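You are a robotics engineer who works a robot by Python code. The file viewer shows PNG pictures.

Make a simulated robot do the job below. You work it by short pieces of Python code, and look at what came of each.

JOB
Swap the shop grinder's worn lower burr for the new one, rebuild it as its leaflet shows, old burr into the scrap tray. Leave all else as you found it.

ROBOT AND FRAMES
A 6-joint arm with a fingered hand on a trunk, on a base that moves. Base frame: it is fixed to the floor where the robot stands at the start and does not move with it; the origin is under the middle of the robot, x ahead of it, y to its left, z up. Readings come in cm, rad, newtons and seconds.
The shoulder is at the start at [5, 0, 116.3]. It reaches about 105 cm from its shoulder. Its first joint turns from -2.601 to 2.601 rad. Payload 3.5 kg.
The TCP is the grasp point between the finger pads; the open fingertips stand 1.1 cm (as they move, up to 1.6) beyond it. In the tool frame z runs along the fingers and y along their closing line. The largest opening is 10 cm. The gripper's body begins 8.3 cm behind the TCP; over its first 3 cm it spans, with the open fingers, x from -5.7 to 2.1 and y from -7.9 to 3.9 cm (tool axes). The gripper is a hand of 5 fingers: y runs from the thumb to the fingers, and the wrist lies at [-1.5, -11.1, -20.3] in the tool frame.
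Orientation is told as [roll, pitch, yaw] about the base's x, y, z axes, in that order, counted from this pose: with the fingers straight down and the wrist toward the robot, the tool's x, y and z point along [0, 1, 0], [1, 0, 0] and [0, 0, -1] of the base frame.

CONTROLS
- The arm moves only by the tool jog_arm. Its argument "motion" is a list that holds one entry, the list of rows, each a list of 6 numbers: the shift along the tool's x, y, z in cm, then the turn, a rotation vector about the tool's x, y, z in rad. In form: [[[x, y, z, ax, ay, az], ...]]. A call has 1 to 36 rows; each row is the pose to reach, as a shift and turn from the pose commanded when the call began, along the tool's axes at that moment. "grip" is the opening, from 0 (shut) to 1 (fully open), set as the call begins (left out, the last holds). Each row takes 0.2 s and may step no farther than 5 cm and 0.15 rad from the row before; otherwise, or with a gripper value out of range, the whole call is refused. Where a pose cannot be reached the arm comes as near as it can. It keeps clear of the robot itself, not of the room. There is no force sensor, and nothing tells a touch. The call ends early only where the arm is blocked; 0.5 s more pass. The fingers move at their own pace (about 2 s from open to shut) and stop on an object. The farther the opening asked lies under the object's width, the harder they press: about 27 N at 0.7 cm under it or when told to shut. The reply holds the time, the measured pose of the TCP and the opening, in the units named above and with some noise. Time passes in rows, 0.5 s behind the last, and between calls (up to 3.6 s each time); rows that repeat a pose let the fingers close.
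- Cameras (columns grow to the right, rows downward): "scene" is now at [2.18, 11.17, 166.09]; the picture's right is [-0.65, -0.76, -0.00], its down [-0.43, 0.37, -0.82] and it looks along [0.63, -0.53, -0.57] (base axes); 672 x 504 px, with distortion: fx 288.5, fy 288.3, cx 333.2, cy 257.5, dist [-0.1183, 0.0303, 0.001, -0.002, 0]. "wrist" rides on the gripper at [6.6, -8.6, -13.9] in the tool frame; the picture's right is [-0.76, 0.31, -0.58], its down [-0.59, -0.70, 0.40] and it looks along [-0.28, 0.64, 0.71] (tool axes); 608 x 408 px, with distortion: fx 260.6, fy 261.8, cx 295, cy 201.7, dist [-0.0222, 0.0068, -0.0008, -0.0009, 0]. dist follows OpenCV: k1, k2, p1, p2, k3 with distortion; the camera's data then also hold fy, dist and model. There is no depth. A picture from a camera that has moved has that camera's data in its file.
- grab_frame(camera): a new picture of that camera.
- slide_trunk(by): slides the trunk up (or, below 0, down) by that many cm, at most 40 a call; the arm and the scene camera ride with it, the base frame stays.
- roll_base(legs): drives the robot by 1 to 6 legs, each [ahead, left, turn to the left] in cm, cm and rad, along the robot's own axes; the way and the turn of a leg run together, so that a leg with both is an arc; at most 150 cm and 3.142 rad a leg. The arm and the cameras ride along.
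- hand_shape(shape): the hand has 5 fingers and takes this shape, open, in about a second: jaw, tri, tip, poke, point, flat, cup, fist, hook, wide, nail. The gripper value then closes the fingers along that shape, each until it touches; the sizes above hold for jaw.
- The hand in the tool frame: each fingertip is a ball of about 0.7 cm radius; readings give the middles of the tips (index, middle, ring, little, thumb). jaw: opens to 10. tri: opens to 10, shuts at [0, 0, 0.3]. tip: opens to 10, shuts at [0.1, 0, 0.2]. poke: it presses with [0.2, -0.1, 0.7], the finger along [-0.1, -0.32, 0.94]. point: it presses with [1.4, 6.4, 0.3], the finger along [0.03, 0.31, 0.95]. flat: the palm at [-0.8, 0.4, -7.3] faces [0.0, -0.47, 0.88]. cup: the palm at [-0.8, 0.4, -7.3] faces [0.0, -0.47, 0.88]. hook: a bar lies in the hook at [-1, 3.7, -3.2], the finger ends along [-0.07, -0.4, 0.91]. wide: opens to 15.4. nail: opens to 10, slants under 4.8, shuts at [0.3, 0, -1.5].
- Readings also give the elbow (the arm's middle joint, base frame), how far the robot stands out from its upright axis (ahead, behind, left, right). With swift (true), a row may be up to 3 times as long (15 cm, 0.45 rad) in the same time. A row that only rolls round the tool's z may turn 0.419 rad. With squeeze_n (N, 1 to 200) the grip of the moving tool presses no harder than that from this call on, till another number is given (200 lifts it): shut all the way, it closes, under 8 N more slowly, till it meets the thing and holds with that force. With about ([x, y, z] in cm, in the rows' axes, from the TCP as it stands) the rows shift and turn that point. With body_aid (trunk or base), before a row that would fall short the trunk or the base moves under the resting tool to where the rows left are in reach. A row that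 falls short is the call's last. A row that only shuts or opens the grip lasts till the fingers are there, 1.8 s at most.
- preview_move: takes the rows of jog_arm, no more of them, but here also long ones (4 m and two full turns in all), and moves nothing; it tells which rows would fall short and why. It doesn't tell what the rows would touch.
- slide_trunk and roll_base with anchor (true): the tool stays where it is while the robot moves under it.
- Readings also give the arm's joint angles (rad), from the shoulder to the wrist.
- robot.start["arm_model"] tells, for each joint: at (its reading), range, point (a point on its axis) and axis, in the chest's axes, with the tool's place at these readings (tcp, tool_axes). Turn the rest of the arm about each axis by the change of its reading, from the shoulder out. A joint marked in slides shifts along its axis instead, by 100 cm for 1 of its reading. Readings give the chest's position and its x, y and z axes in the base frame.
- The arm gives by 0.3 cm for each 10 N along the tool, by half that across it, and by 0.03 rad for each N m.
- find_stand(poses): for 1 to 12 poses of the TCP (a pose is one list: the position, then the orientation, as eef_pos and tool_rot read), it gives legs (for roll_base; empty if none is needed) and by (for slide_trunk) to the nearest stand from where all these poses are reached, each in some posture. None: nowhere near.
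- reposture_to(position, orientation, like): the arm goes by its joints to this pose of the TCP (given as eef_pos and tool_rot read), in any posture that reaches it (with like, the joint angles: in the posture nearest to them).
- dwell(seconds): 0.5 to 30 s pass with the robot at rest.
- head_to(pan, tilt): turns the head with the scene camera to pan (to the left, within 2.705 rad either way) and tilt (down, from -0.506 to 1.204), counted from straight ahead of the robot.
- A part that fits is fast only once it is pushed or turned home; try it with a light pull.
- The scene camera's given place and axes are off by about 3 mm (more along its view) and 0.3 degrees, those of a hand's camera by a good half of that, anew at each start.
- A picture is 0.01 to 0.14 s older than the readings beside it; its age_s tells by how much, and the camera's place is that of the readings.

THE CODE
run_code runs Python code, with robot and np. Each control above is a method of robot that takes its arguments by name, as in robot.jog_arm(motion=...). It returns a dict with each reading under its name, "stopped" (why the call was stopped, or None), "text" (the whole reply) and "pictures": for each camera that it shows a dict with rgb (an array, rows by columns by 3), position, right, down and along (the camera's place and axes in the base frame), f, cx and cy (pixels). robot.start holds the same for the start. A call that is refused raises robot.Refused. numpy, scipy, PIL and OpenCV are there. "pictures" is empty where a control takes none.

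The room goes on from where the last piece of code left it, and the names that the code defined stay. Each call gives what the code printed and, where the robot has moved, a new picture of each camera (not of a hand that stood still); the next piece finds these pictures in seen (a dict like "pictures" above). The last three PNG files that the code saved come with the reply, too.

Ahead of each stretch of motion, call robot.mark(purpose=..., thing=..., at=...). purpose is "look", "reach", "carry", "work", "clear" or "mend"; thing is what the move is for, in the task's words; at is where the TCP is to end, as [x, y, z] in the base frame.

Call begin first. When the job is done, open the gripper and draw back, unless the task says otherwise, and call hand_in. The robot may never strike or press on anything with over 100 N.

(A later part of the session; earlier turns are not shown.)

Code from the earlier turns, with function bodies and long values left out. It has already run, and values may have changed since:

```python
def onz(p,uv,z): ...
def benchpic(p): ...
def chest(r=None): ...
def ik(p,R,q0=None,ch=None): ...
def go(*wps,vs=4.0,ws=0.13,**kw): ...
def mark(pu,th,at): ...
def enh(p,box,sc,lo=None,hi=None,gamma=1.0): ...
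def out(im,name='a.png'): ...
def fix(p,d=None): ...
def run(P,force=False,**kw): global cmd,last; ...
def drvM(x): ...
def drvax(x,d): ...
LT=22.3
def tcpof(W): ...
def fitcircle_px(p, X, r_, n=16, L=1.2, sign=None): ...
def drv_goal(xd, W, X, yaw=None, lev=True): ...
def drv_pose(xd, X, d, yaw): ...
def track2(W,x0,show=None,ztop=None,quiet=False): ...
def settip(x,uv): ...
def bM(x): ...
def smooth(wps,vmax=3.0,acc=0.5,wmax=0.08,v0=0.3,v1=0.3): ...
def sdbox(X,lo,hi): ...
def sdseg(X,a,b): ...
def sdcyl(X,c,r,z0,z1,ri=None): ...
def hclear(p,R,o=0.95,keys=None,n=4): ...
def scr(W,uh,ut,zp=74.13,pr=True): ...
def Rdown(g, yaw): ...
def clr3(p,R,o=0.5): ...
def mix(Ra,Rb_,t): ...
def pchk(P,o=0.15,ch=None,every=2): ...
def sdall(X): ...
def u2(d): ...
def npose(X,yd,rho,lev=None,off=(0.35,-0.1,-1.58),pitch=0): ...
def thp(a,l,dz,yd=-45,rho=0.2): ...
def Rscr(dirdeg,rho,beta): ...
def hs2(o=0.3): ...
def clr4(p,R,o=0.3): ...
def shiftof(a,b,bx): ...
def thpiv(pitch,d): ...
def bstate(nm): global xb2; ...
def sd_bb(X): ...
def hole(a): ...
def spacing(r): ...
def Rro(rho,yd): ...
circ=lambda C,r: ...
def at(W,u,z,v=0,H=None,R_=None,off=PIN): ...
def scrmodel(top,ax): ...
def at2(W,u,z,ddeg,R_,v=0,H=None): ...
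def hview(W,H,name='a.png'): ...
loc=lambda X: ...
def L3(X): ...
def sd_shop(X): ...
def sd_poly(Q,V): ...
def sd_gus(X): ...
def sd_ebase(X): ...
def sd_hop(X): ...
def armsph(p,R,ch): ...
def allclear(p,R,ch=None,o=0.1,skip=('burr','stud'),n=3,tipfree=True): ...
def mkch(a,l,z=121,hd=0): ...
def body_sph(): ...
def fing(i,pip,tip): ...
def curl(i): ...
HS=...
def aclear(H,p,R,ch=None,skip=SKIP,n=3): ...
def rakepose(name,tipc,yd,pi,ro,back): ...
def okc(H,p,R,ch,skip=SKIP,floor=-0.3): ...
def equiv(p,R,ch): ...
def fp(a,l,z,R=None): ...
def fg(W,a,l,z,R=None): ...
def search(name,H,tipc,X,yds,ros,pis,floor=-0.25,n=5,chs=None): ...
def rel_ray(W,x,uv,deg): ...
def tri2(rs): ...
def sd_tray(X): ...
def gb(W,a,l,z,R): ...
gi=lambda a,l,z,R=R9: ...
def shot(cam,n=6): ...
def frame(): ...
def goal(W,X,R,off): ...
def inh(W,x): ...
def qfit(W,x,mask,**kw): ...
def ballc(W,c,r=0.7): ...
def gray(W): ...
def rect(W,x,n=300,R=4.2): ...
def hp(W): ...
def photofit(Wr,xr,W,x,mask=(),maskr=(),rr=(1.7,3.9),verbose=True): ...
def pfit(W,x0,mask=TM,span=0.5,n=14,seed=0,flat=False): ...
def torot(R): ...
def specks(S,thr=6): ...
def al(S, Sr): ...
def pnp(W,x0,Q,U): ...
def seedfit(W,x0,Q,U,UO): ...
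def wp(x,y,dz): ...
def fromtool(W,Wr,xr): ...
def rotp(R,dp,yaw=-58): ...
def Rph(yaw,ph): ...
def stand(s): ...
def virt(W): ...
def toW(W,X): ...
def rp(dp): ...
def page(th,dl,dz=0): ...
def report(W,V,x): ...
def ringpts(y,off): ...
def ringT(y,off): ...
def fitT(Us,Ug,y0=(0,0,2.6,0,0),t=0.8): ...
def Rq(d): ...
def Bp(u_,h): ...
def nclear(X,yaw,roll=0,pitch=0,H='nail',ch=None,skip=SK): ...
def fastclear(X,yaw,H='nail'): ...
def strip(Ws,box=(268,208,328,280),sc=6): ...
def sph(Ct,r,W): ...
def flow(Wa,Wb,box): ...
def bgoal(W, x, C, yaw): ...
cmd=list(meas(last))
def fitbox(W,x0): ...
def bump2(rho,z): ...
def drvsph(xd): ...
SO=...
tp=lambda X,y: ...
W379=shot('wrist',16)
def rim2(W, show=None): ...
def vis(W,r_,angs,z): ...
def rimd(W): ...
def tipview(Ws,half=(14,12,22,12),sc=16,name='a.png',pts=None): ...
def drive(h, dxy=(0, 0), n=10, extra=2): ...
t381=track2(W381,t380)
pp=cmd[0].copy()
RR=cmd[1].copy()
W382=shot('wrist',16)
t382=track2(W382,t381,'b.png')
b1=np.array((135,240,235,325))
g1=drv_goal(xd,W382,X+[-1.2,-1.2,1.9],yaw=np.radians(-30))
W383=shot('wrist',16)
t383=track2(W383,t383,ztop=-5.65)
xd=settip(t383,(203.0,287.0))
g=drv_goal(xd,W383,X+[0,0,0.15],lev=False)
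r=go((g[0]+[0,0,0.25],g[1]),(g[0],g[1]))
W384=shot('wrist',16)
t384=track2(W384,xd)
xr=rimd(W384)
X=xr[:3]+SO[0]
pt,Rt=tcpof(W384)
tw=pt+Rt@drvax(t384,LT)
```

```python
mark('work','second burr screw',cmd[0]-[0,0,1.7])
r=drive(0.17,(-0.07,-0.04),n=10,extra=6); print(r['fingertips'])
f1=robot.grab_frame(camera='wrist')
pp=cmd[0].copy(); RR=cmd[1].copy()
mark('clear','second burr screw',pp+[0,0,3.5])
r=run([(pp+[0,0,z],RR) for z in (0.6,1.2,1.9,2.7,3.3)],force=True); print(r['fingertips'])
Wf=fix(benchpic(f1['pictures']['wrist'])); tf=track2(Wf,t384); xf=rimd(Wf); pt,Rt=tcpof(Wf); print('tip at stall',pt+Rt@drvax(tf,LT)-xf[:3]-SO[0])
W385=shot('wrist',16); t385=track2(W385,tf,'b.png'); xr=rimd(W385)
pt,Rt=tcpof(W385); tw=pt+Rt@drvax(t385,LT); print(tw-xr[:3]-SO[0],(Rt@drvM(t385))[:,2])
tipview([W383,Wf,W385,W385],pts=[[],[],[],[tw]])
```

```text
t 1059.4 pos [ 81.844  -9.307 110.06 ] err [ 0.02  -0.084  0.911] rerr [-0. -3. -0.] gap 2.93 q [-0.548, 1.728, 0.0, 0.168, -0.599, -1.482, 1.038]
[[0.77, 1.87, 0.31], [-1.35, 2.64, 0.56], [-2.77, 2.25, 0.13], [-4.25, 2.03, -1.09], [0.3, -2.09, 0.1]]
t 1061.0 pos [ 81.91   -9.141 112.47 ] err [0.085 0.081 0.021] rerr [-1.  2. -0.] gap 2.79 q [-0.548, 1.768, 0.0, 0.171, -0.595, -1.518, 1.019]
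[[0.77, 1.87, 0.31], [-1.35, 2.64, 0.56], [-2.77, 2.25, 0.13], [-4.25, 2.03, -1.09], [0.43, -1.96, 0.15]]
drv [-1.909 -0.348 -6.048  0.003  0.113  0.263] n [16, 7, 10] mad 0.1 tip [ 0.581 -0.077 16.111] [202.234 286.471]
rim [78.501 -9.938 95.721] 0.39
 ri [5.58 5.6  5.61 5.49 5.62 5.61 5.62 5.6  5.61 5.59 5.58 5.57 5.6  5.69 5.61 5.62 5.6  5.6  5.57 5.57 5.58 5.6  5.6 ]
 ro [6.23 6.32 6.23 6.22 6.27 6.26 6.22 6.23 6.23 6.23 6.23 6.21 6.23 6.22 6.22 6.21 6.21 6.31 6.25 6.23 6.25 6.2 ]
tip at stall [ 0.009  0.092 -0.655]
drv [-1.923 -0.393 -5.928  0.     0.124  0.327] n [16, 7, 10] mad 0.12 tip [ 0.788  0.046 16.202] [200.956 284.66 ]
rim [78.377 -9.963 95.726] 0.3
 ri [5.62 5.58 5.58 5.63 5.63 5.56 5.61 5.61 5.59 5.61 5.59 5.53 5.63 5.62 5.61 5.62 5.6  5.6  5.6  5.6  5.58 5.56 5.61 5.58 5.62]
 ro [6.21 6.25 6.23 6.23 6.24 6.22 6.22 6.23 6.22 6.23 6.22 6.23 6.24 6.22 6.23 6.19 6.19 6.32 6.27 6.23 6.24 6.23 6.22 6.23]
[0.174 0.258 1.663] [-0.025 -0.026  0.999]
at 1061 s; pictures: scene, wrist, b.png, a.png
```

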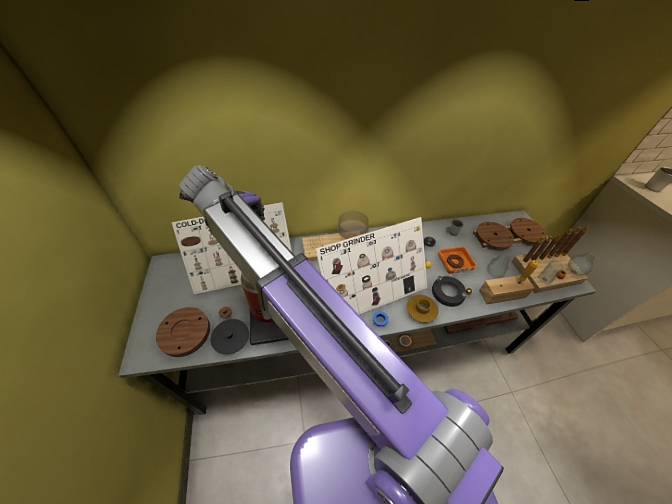

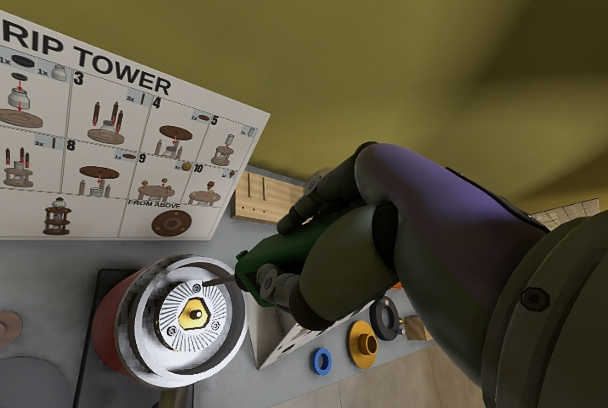

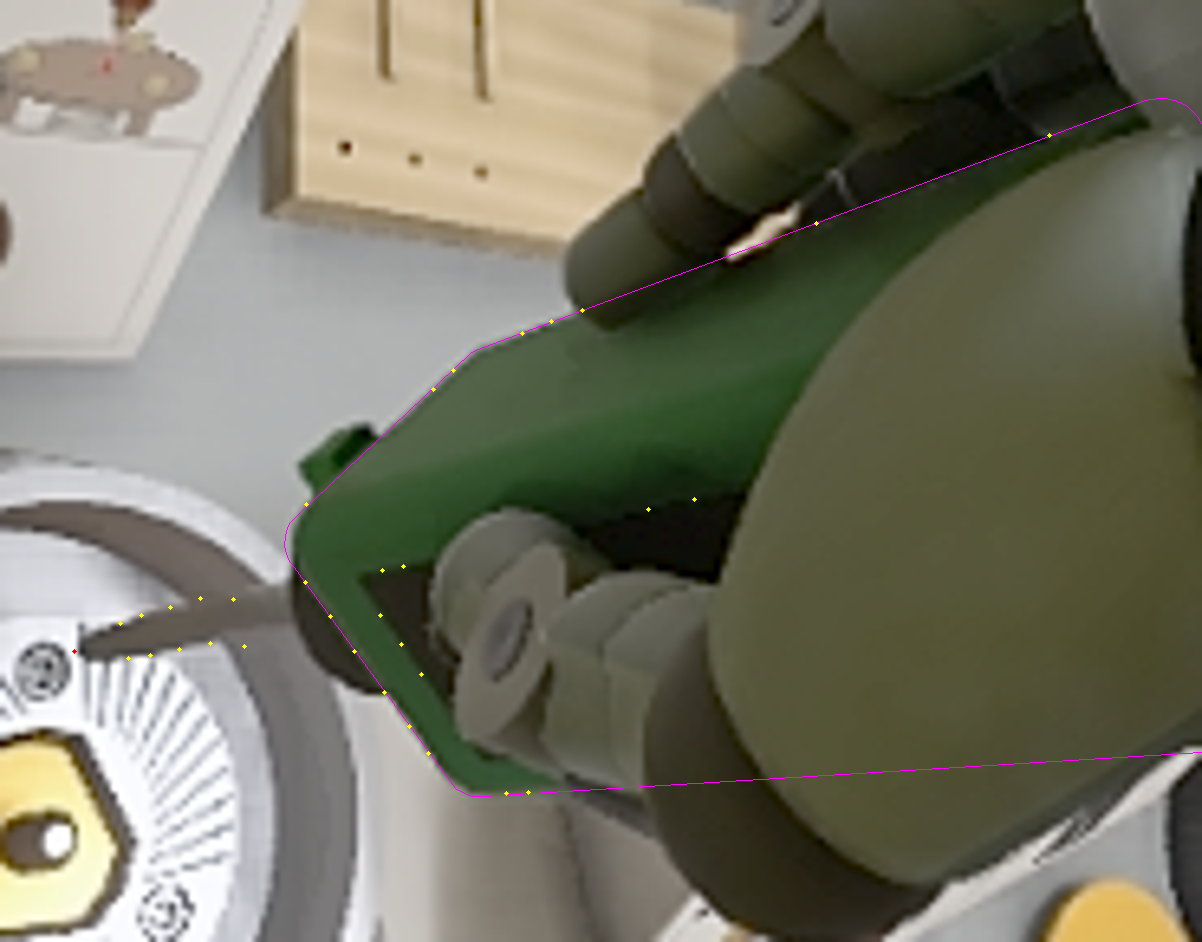

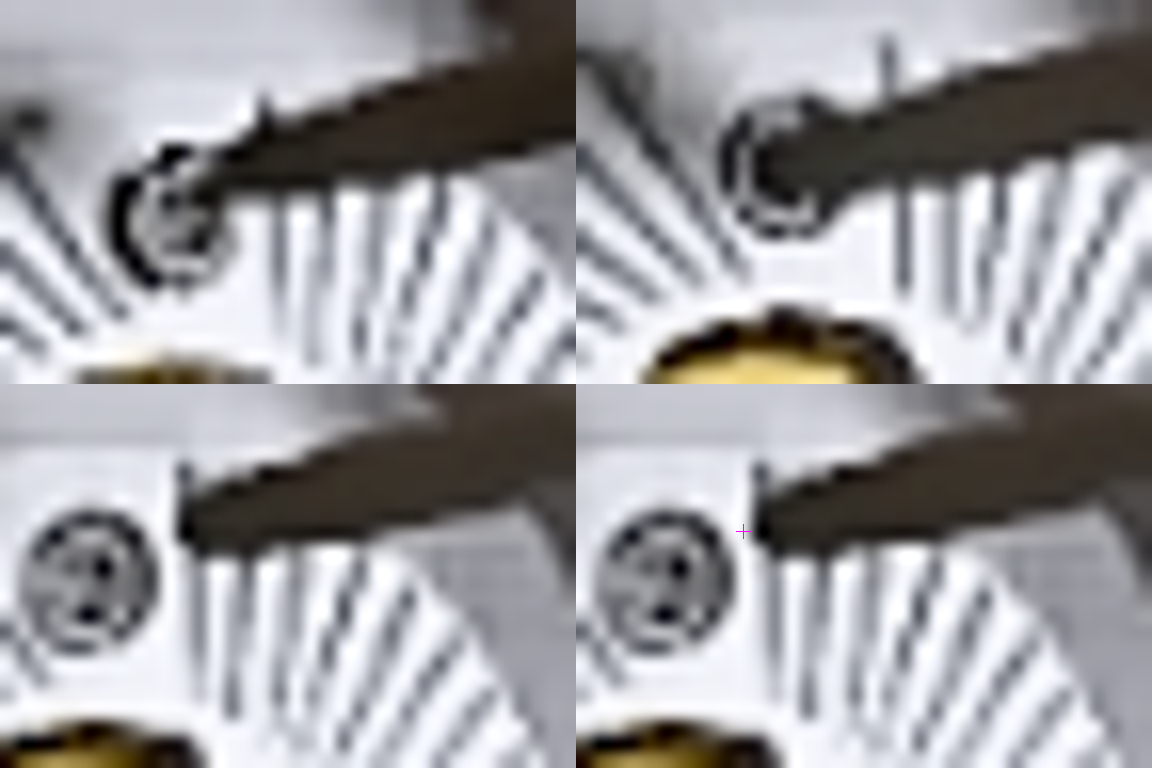

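```python
xd=settip(t385,(201.4,284.9))
X=xr[:3]+SO[1]
g=drv_goal(xd,W385,X+[0,0,0.45],yaw=np.radians(-30)); g1=drv_goal(xd,W385,X+[1.6,-0.5,1.9],yaw=np.radians(-30))
mark('reach','third burr screw',g[0])
r=run(smooth([g1,(g[0]+[0,0,0.6],g[1]),g],vmax=1.5,acc=0.3,wmax=0.04,v0=0.4,v1=0.25)); print(r['fingertips'])
W386=shot('wrist',16); t386=track2(W386,xd); xr=rimd(W386); X=xr[:3]+SO[1]
pt,Rt=tcpof(W386); tw=pt+Rt@drvax(t386,LT); print(tw-X,(Rt@drvM(t386))[:,2])
tipview([W386,W386],pts=[[],[tw,X]])
```

```text
t 1062.7 pos [ 77.694  -6.844 111.29 ] err [-0.106 -0.155  0.083] rerr [3. 3. 0.] gap 2.76 q [-0.616, 1.754, 0.0, 0.155, -0.613, -1.567, 1.065]
[[0.75, 1.84, 0.34], [-1.35, 2.64, 0.56], [-2.77, 2.25, 0.13], [-4.25, 2.03, -1.09], [0.24, -2.1, 0.23]]
drv [-2.103 -0.278 -5.815  0.007  0.133  0.289] n [16, 10, 10] mad 0.17 tip [ 0.835 -0.013 16.289] [200.058 285.062]
rim [78.517 -9.791 95.586] 0.37
 ri [5.57 5.6  5.6  5.61 5.62 5.61 5.59 5.62 5.59 5.62 5.61 5.6  5.64 5.63 5.5  5.51 5.61 5.59 5.59 5.61 5.59 5.62]
 ro [6.2  6.33 6.21 6.21 6.22 6.22 6.21 6.21 6.21 6.22 6.21 6.23 6.22 6.23 6.23 6.25 6.24 6.15 6.35 6.22 6.21 6.22 6.2 ]
[-0.034  0.008  0.487] [-0.002 -0.019  1.   ]
at 1063 s; pictures: scene, wrist, a.png
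```

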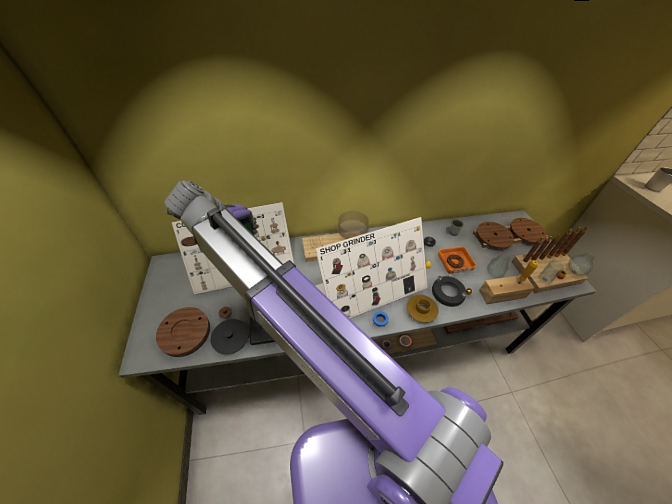

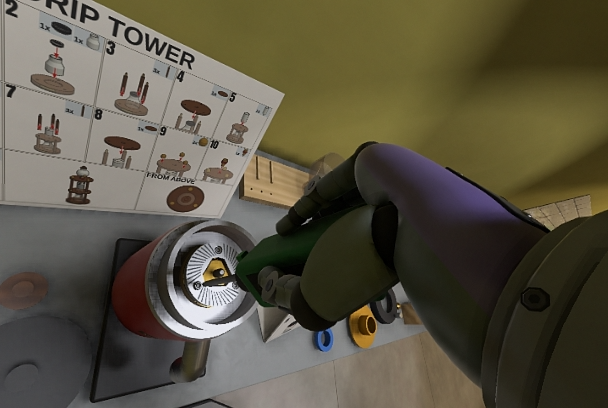

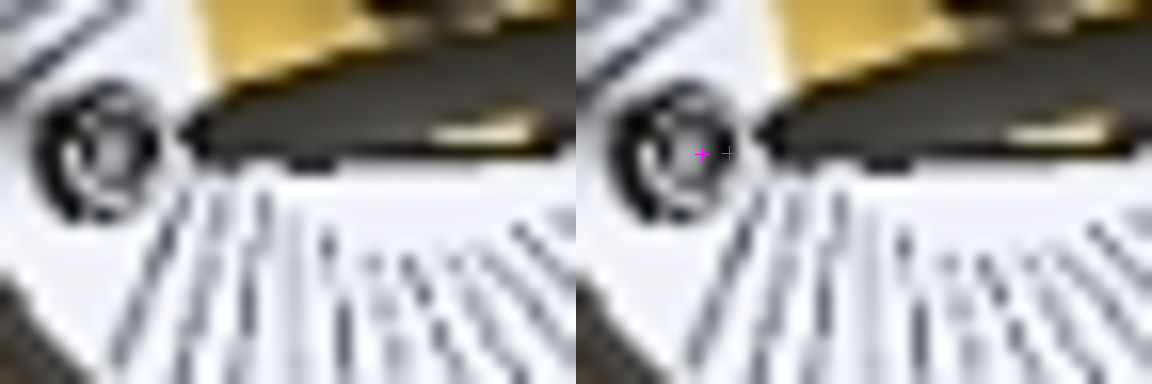

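```python
xd=settip(t386,(201.2,284.4))
X=onz(W386,(197.9,285.0),xr[2]+SO[1][2]+0.03); print(X-xr[:3]-SO[1])
g=drv_goal(xd,W386,X+[0,0,0.13],lev=False); print(g[0]-cmd[0])
r=go((g[0]+[0,0,0.15],g[1]),(g[0],g[1]))
W387=shot('wrist',16); t387=track2(W387,xd); xr=rimd(W387); X=xr[:3]+SO[1]
pt,Rt=tcpof(W387); tw=pt+Rt@drvax(xd,LT); print(tw-X,(Rt@drvM(t387))[:,2])
tipview([W387,W387],pts=[[],[tw,X]])
```

```text
[0.013 0.069 0.03 ]
[-0.023  0.186 -0.325]
t 1063.4 pos [ 77.659  -6.479 110.94 ] err [-0.118  0.024  0.058] rerr [2. 1. 0.] gap 2.76 q [-0.621, 1.749, 0.0, 0.155, -0.614, -1.566, 1.072]
drv [-2.244 -0.193 -5.695  0.013  0.143  0.286] n [16, 10, 10] mad 0.16 tip [ 0.94  -0.027 16.376] [198.924 284.831]
rim [78.482 -9.865 95.608] 0.34
 ri [5.59 5.63 5.6  5.62 5.61 5.6  5.6  5.58 5.6  5.63 5.61 5.61 5.61 5.62 5.53 5.71 5.61 5.58 5.57 5.59 5.61 5.62 5.64]
 ro [6.21 6.37 6.2  6.22 6.22 6.22 6.23 6.22 6.23 6.21 6.21 6.22 6.21 6.22 6.24 6.25 6.22 6.19 6.32 6.2  6.22 6.21 6.21]
[-0.016  0.174  0.116] [-0.002 -0.031  1.   ]
at 1063 s; pictures: scene, wrist, a.png
```

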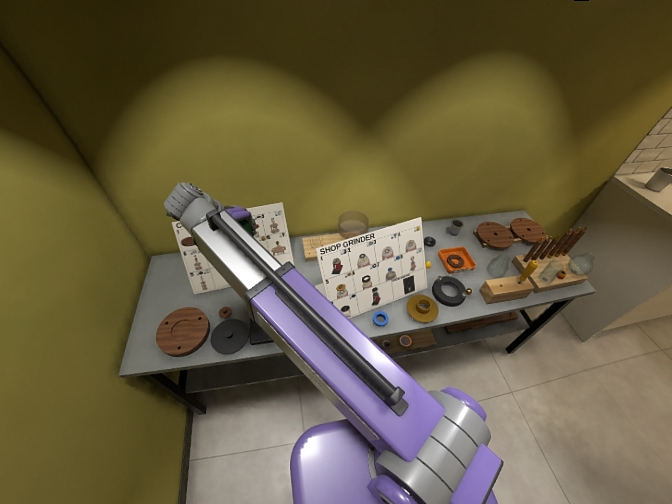

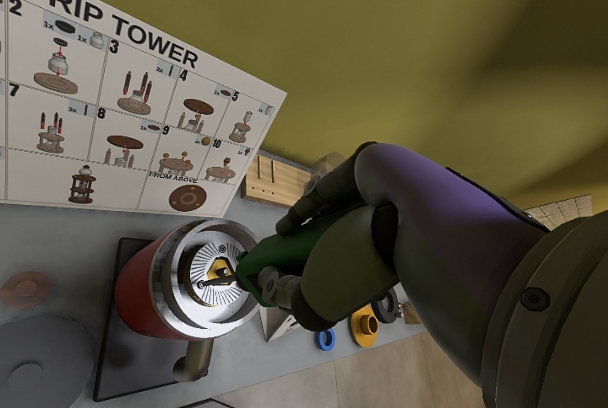

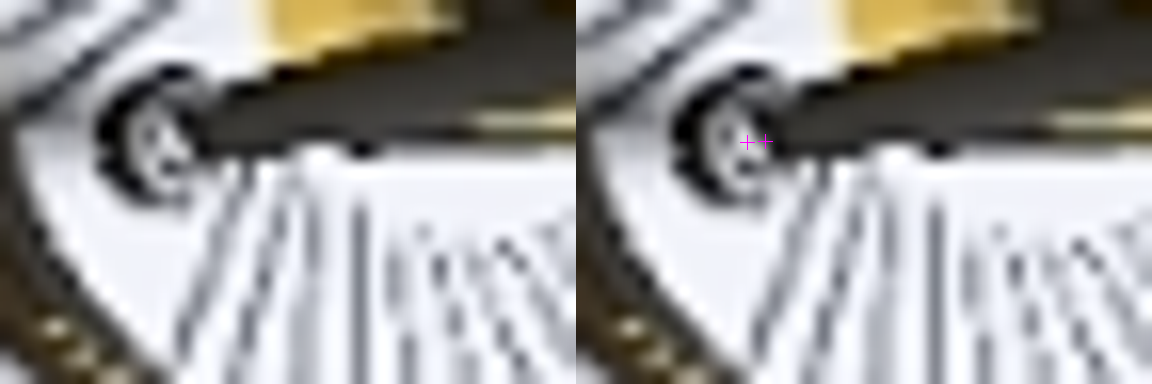

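```python
mark('work','third burr screw',cmd[0]-[0,0,1.7])
r=drive(0.2,(-0.02,-0.02),n=10,extra=6); print(r['fingertips'])
f1=robot.grab_frame(camera='wrist')
pp=cmd[0].copy(); RR=cmd[1].copy()
mark('clear','third burr screw',pp+[0,0,4.5])
r=run([(pp+[0,0,z],RR) for z in (0.6,1.2,1.9,2.8,3.8,4.5)],force=True); print(r['fingertips'])
Wf=fix(benchpic(f1['pictures']['wrist'])); tf=track2(Wf,t387); xf=rimd(Wf); pt,Rt=tcpof(Wf); print('tip at stall',pt+Rt@drvax(tf,LT)-xf[:3]-SO[1])
W388=shot('wrist',16); t388=track2(W388,tf,'b.png'); xr=rimd(W388)
pt,Rt=tcpof(W388); tw=pt+Rt@drvax(t388,LT); print(tw-xr[:3]-SO[1],(Rt@drvM(t388))[:,2])
tipview([W386,Wf,W388,W388],half=(20,12,16,12),pts=[[],[],[],[tw]])
```

```text
t 1067.8 pos [ 77.683  -6.524 109.89 ] err [-0.075 -0.001  0.758] rerr [ 2. -1.  6.] gap 2.88 q [-0.621, 1.73, 0.0, 0.155, -0.614, -1.548, 1.075]
[[0.72, 1.49, 0.16], [-1.25, 2.71, 0.5], [-2.77, 2.25, 0.13], [-4.26, 2.13, -1.11], [0.1, -2.18, 0.18]]
t 1069.6 pos [ 77.782  -6.578 113.72 ] err [ 0.025 -0.055  0.088] rerr [ 4. -0.  0.] gap 2.84 q [-0.62, 1.791, 0.0, 0.161, -0.613, -1.6, 1.045]
[[0.59, 1.58, 0.26], [-1.25, 2.71, 0.5], [-2.77, 2.25, 0.13], [-4.28, 2.19, -1.08], [0.33, -2.02, 0.21]]
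drv [-2.245 -0.373 -6.009  0.     0.136  0.267] n [16, 9, 10] mad 0.21 tip [ 0.753  0.029 16.085] [201.489 284.782]
rim [ 78.486 -10.005  95.643] 0.37
 ri [5.62 5.62 5.62 5.6  5.61 5.54 5.61 5.6  5.6  5.6  5.59 5.61 5.61 5.62 5.7  5.54 5.6  5.59 5.62 5.59 5.63 5.62]
 ro [6.25 6.22 6.36 6.23 6.21 6.24 6.21 6.21 6.21 6.11 6.25 6.23 6.23 6.21 6.24 6.25 6.24 6.16 6.21 6.21 6.2  6.19]
tip at stall [-0.026  0.232 -0.678]
drv [-2.459 -0.485 -5.875 -0.012  0.169  0.298] n [13, 7, 10] mad 0.12 tip [ 1.207  0.329 16.106] [199.349 280.281]
rim [ 78.533 -10.136  95.747] 0.5
 ri [5.57 5.64 5.61 5.64 5.66 5.52 5.63 5.61 5.58 5.58 5.58 5.6  5.57 5.77 5.66 5.79 5.58 5.59 5.59 5.57 5.61 5.62]
 ro [6.35 6.2  6.21 6.24 6.24 6.24 6.22 6.23 6.2  6.21 6.25 6.23 6.22 6.21 6.23 6.22 6.18 6.21 6.33 6.33 6.24 6.2  6.22]
[0.503 0.45  2.963] [-0.039 -0.034  0.999]
at 1070 s; pictures: scene, wrist, b.png, a.png
```

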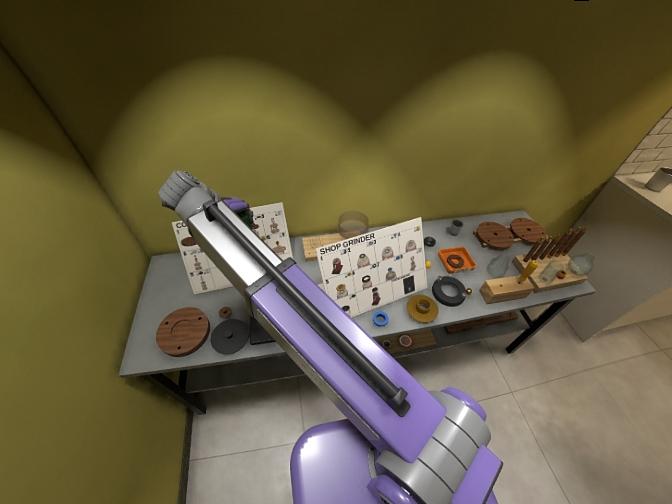

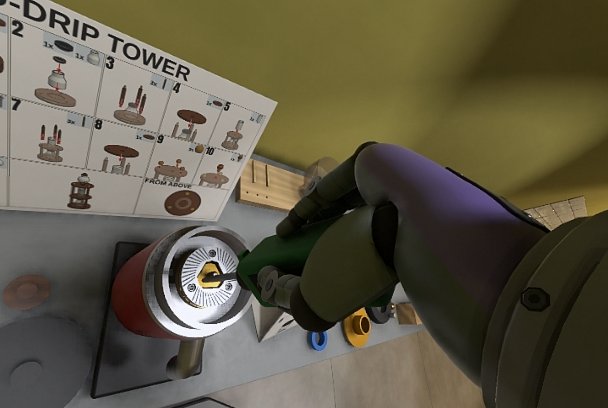

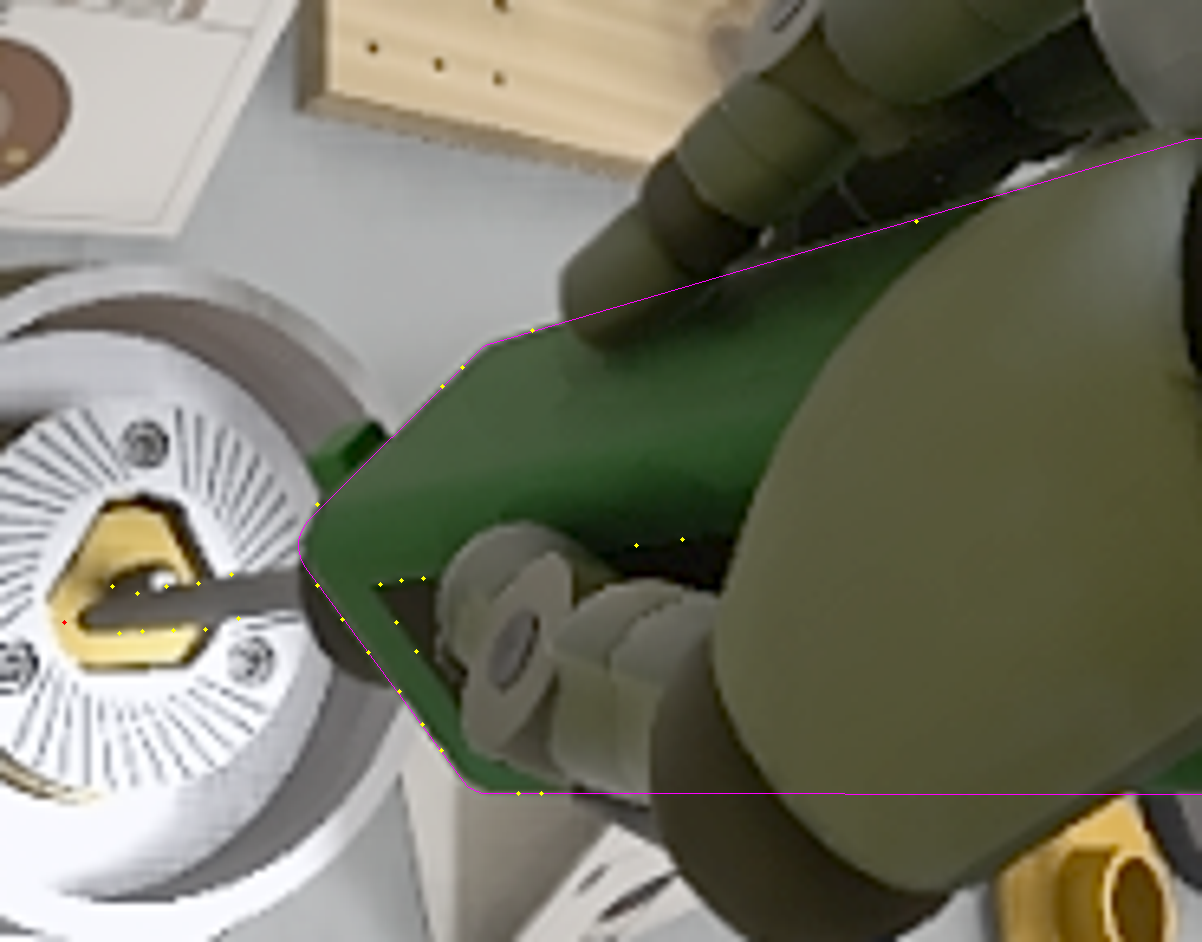

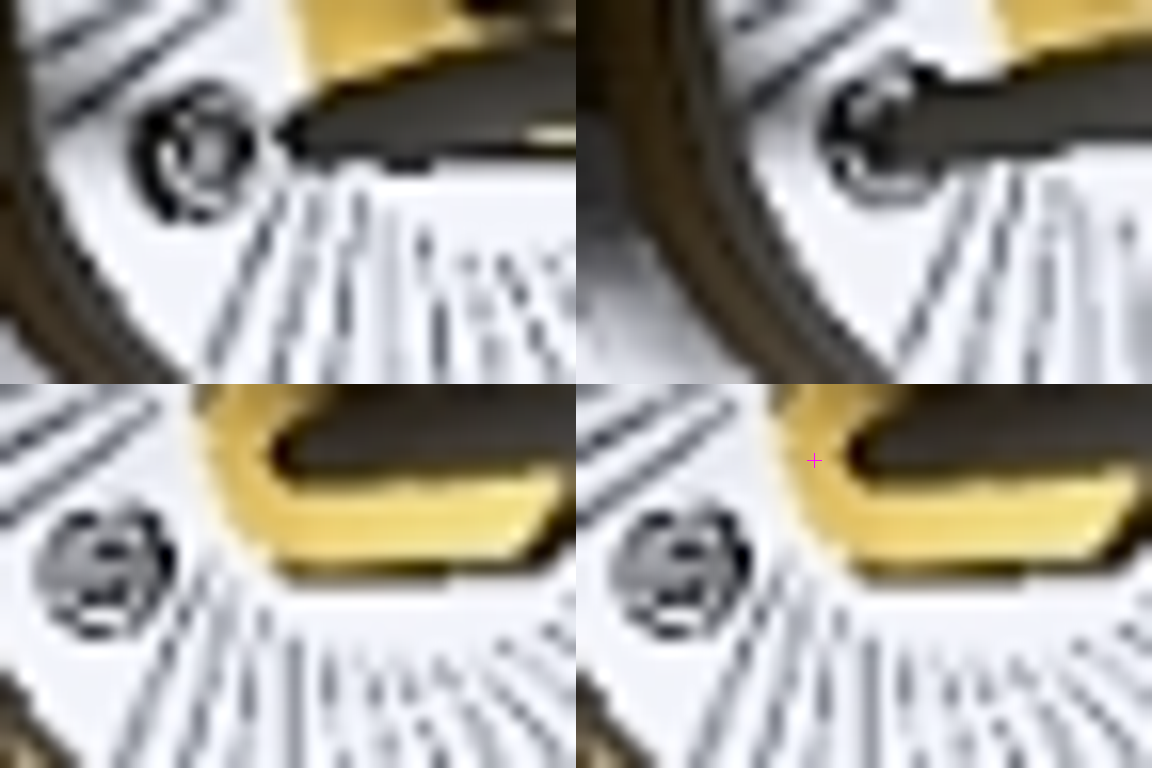

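```python
xd=settip(t388,(201.0,280.2)); print(xd,drvax(xd,LT))
HB=np.array([67.75,-99.6,78.85]); YB=np.degrees(xd[5])-90
tp=lambda X,y: drv_pose(xd,X,LT,np.radians(y))
HD=np.r_[HS['jaw'],drvsph(xd)]
wps=[tp((75.5,-13,99),-40),tp((73,-24,97),-56),tp((73,-42,92),-69),tp((71,-68,87),YB),tp((68.3,-92,83.8),YB),tp(HB+[0,0.4,3.0],YB),tp(HB+[0,0,1.3],YB)]
P=smooth(wps,vmax=4.2,acc=0.5,wmax=0.08,v0=0.4,v1=0.3); print(len(P)); q=None
for p,Rr in P:
    q,bad=ik(p,Rr,q); print((p+Rr@drvax(xd,LT)).round(1),bad,aclear(HD,p,Rr,chest(),skip=('burr','bb','drv'),n=2))
```

```text
[-2.401 -0.523 -5.883 -0.019  0.161  0.298] [ 1.051  0.432 16.128]
32
[77.4 -7.7 97.6] [] [(2.8, 'stud', [1.0, 0.0, 16.0]), (3.5, 'rim', [1.0, 0.0, 16.0])]
[77.1 -8.4 97.9] [] [(2.8, 'stud', [1.0, 0.0, 16.0]), (4.0, 'rim', [1.0, 0.0, 16.0])]
[76.8 -9.4 98.3] [] [(3.0, 'stud', [1.0, 0.0, 16.0]), (4.4, 'rim', [1.0, 0.0, 16.0])]
[ 76.3 -10.6  98.6] [] [(3.6, 'stud', [1.0, 0.0, 16.0]), (4.3, 'rim', [1.0, 0.0, 16.0])]
[ 75.8 -12.2  98.9] [] [(3.8, 'rim', [1.0, 0.0, 16.0]), (4.5, 'stud', [1.0, 0.0, 16.0])]
[ 75.2 -14.2  99. ] [] [(3.2, 'rim', [1.0, 0.0, 16.0]), (5.8, 'stud', [1.0, 0.0, 16.0])]
[ 74.4 -16.9  98.6] [] [(3.4, 'rim', [1.0, 0.0, 16.0]), (5.9, 'body', [1.0, 0.0, 16.0])]
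[ 73.6 -20.   98. ] [] [(5.2, 'rim', [1.0, 0.0, 16.0]), (5.3, 'body', [1.0, 0.0, 16.0])]
[ 73.  -23.1  97.2] [] [(6.5, 'body', [1.0, 0.0, 14.0]), (7.8, 'rim', [1.0, 0.0, 16.0])]
[ 73.  -26.9  96.3] [] [(6.4, 'shop', [1.0, 0.0, 16.0]), (10.1, 'body', [0.0, 0.0, 11.0])]
[ 73.  -30.8  95.2] [] [(5.8, 'shop', [1.0, 0.0, 16.0]), (9.1, 'gus', [1.0, 0.0, 16.0])]
[ 73.  -34.7  94. ] [] [(6.0, 'shop', [1.0, 0.0, 16.0]), (6.8, 'gus', [1.0, 0.0, 16.0])]
[ 73.  -38.6  92.9] [] [(6.1, 'shop', [1.0, 0.0, 16.0]), (6.2, 'gus', [1.0, 0.0, 16.0])]
[ 73.  -42.6  91.9] [] [(6.4, 'shop', [1.0, 0.0, 16.0]), (7.4, 'gus', [1.0, 0.0, 16.0])]
[ 72.9 -46.7  91. ] [] [(6.8, 'shop', [1.0, 0.0, 16.0]), (10.2, 'gus', [1.0, 0.0, 16.0])]
[ 72.6 -50.7  90.1] [] [(7.4, 'shop', [1.0, 0.0, 16.0]), (13.6, 'gus', [1.0, 0.0, 16.0])]
[ 72.3 -54.8  89.3] [] [(8.1, 'shop', [1.0, 0.0, 16.0]), (12.7, 'gus', [1.0, 0.0, 16.0])]
[ 71.9 -58.8  88.6] [] [(8.8, 'shop', [1.0, 0.0, 16.0]), (10.7, 'gus', [1.0, 0.0, 16.0])]
[ 71.5 -62.9  87.8] [] [(9.6, 'shop', [1.0, 0.0, 16.0]), (9.9, 'gus', [1.0, 0.0, 16.0])]
[ 71.1 -67.   87.2] [] [(10.4, 'shop', [1.0, 0.0, 16.0]), (10.5, 'gus', [1.0, 0.0, 16.0])]
[ 70.7 -71.1  86.6] [] [(10.2, 'carrier', [1.0, 0.0, 16.0]), (11.2, 'shop', [1.0, 0.0, 16.0])]
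[ 70.2 -75.2  86. ] [] [(10.2, 'post1', [1.0, 0.0, 16.0]), (11.1, 'carrier', [1.0, 0.0, 16.0])]
[ 69.7 -79.3  85.6] [] [(8.8, 'post2', [1.0, 0.0, 16.0]), (10.2, 'post1', [1.0, 0.0, 16.0])]
[ 69.2 -83.4  85.1] [] [(7.5, 'post2', [1.0, 0.0, 16.0]), (10.2, 'collar', [1.0, 0.0, 16.0])]
[ 68.8 -87.3  84.6] [] [(7.3, 'post2', [1.0, 0.0, 16.0]), (8.7, 'block', [1.0, 0.0, 16.0])]
[ 68.4 -90.7  84. ] [] [(6.0, 'block', [1.0, 0.0, 16.0]), (8.4, 'post2', [1.0, 0.0, 16.0])]
[ 68.2 -93.7  83.5] [] [(4.5, 'block', [1.0, 0.0, 16.0]), (10.2, 'post2', [1.0, 0.0, 16.0])]
[ 67.9 -96.1  83.1] [] [(4.1, 'block', [1.0, 0.0, 16.0]), (10.9, 'bench', [1.0, 0.0, 16.0])]
[ 67.8 -98.1  82.6] [] [(3.6, 'block', [1.0, 0.0, 16.0]), (10.4, 'bench', [1.0, 0.0, 16.0])]
[ 67.8 -99.3  81.7] [] [(2.7, 'block', [1.0, 0.0, 16.0]), (9.5, 'bench', [1.0, 0.0, 16.0])]
[ 67.8 -99.5  80.7] [] [(1.7, 'block', [1.0, 0.0, 16.0]), (8.5, 'bench', [1.0, 0.0, 16.0])]
[ 67.8 -99.6  80.1] [] [(1.1, 'block', [1.0, 0.0, 16.0]), (8.0, 'bench', [1.0, 0.0, 16.0])]
at 1070 s; pictures: none, as the robot has not moved
```

```python
mark('carry','power driver back to its block',P[-1][0])
r=run(P); print(r['fingertips'])
W389=shot('wrist',16); t389=track2(W389,xd,'b.png')
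hb=fitcircle_px(W389,HB,0.5,sign=1,L=2.5); print(hb)
pt,Rt=tcpof(W389); tw=pt+Rt@drvax(t389,LT); print(tw-hb[0],(Rt@drvM(t389))[:,2])
tipview([W389,W389],half=(20,18,16,8),pts=[[],[tw,hb[0]]])
```

```text
t 1077.1 pos [ 69.21  -99.281  96.27 ] err [-0.013  0.142  0.021] rerr [ 3.  2. -1.] gap 2.84 q [0.82, 1.525, 0.0, 0.23, -0.436, -1.068, 0.545]
[[0.61, 1.37, 0.23], [-1.16, 2.82, 0.6], [-2.82, 2.31, 0.16], [-4.31, 2.11, -1.14], [0.06, -2.18, 0.2]]
drv [-2.64  -0.487 -5.713 -0.026  0.18   0.278] n [13, 7, 10] mad 0.12 tip [ 1.211  0.634 16.224] [200.462 278.003]
(array([ 67.722, -99.605,  78.85 ]), np.float64(0.526109805411612), np.float64(0.013962771745762229))
[ 0.293 -0.007  1.454] [-0.015 -0.002  1.   ]
at 1077 s; pictures: scene, wrist, b.png, a.png
```

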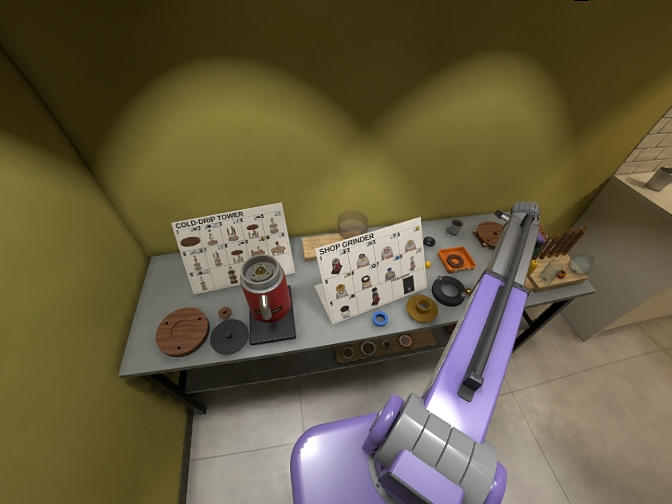

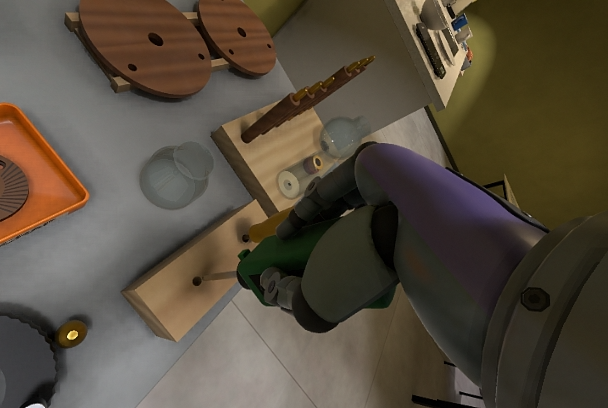

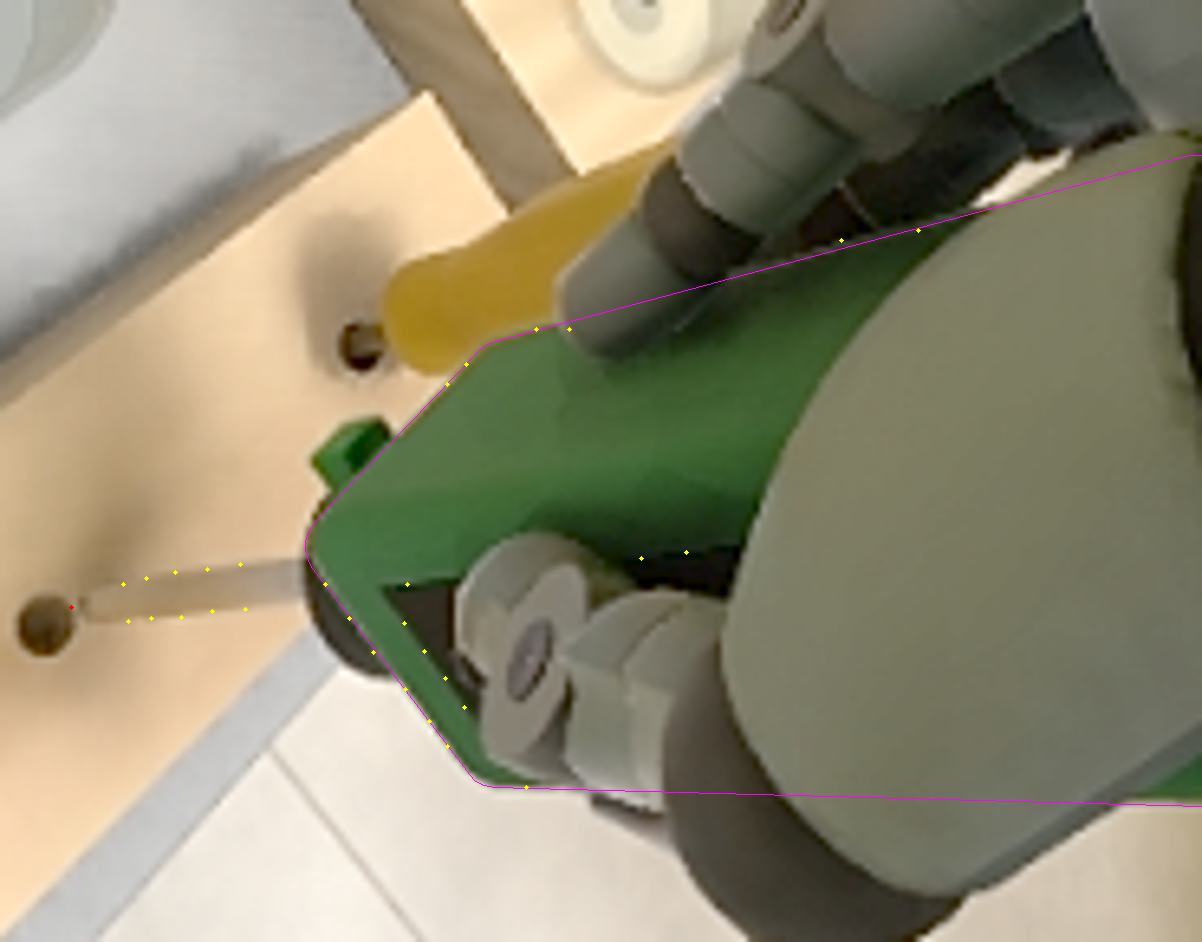

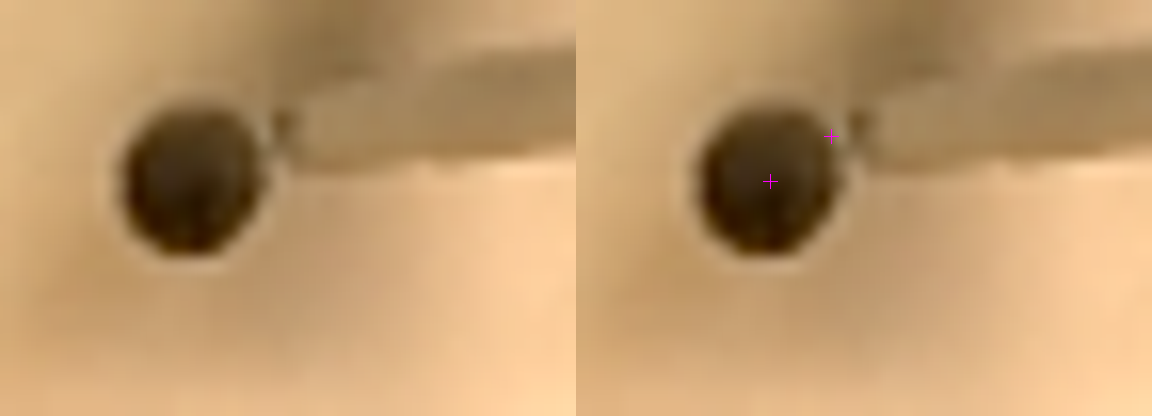

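```python
xd=settip(t389,(201.4,277.9))
g=drv_goal(xd,W389,hb[0]+[0,0,0.4]); print(g[0]-cmd[0])
r=go((g[0]+[0,0,0.4],g[1]),(g[0],g[1])); print(r['fingertips'])
W390=shot('wrist',12); t390=track2(W390,xd)
h2=fitcircle_px(W390,hb[0],0.53,sign=1,L=1.5); print(h2)
pt,Rt=tcpof(W390); tw=pt+Rt@drvax(xd,LT); print(tw-h2[0],(Rt@drvM(t390))[:,2])
tipview([W390,W390],half=(20,18,16,8),pts=[[],[tw,h2[0]]])
```

```text
[-0.043  0.044 -1.069]
t 1077.8 pos [ 69.104 -99.312  95.17 ] err [-0.075  0.067 -0.01 ] rerr [ 3. -2. -0.] gap 2.84 q [0.822, 1.51, 0.0, 0.232, -0.442, -1.059, 0.546]
[[0.59, 1.46, 0.27], [-1.16, 2.82, 0.6], [-2.82, 2.31, 0.16], [-4.31, 2.11, -1.14], [0.06, -2.18, 0.2]]
drv [-2.465 -0.585 -5.903 -0.031  0.169  0.286] n [11, 9, 10] mad 0.1 tip [ 1.145  0.627 16.07 ] [201.384 278.105]
(array([ 67.732, -99.528,  78.85 ]), np.float64(0.5296084956286244), np.float64(0.0384084387558414))
[-0.145 -0.161  0.047] [0.    0.003 1.   ]
at 1078 s; pictures: scene, wrist, a.png
```

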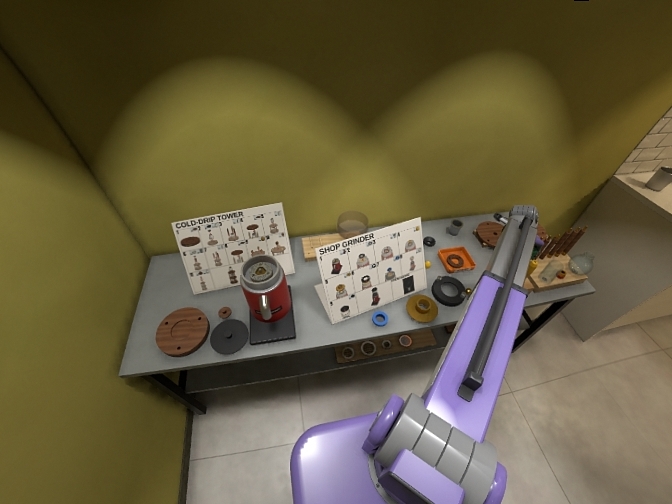

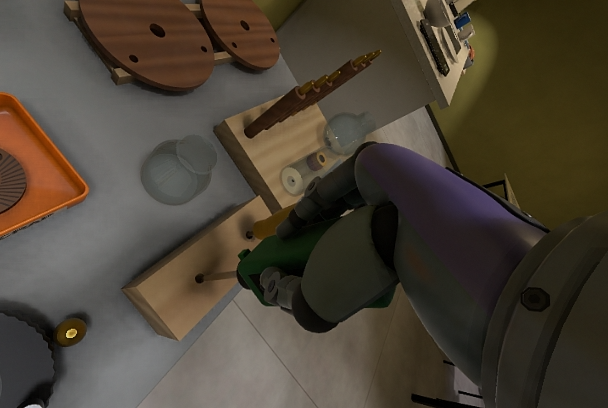

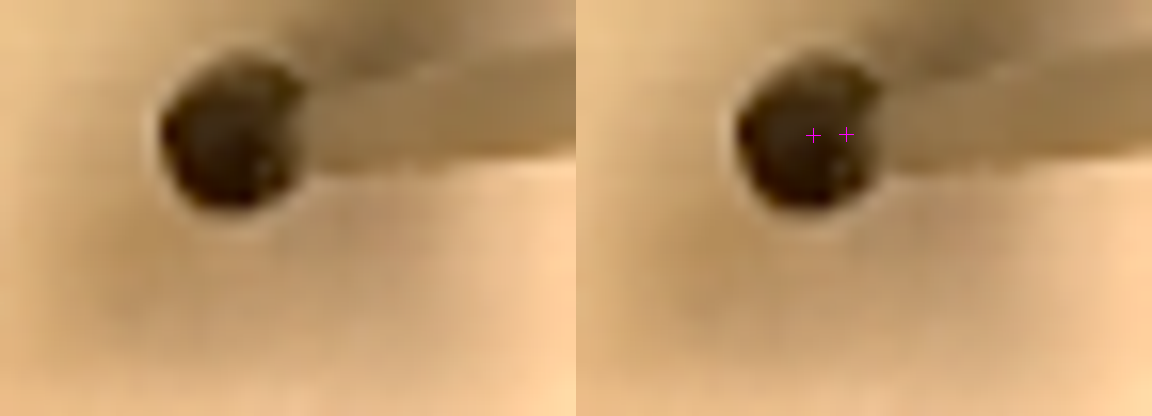

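```python
pp=cmd[0]+[0.07,0.08,0]; pe=pp+[0,0,-6.9]
mark('carry','power driver into its block',pe)
r=go((pp+[0,0,-0.2],None,0.3),(pp+[0,0,-1.2],None,0.5),(pp+[0,0,-6.1],None,1.7),(pe,None,0.4)); print(r['fingertips'])
W391=shot('wrist',8); t391=track2(W391,t390,'a.png'); pt,Rt=tcpof(W391); print(pt+Rt@drvax(t391,0),pt+Rt@drvax(t391,LT))
```

```text
t 1079.7 pos [ 69.369 -99.15   88.22 ] err [ 0.12   0.149 -0.06 ] rerr [ 3. -2. -2.] gap 2.77 q [0.819, 1.415, 0.0, 0.239, -0.469, -0.976, 0.6]
[[0.69, 1.38, 0.2], [-1.16, 2.82, 0.6], [-2.82, 2.31, 0.16], [-4.13, 2.05, -1.11], [0.06, -2.18, 0.2]]
drv [-2.578 -0.653 -5.932 -0.035  0.185  0.291] n [12, 8, 10] mad 0.3 tip [ 1.364  0.708 15.975] [200.353 276.281]
[ 67.605 -99.423  94.756] [ 67.956 -99.531  72.459]
at 1080 s; pictures: scene, wrist, a.png
```

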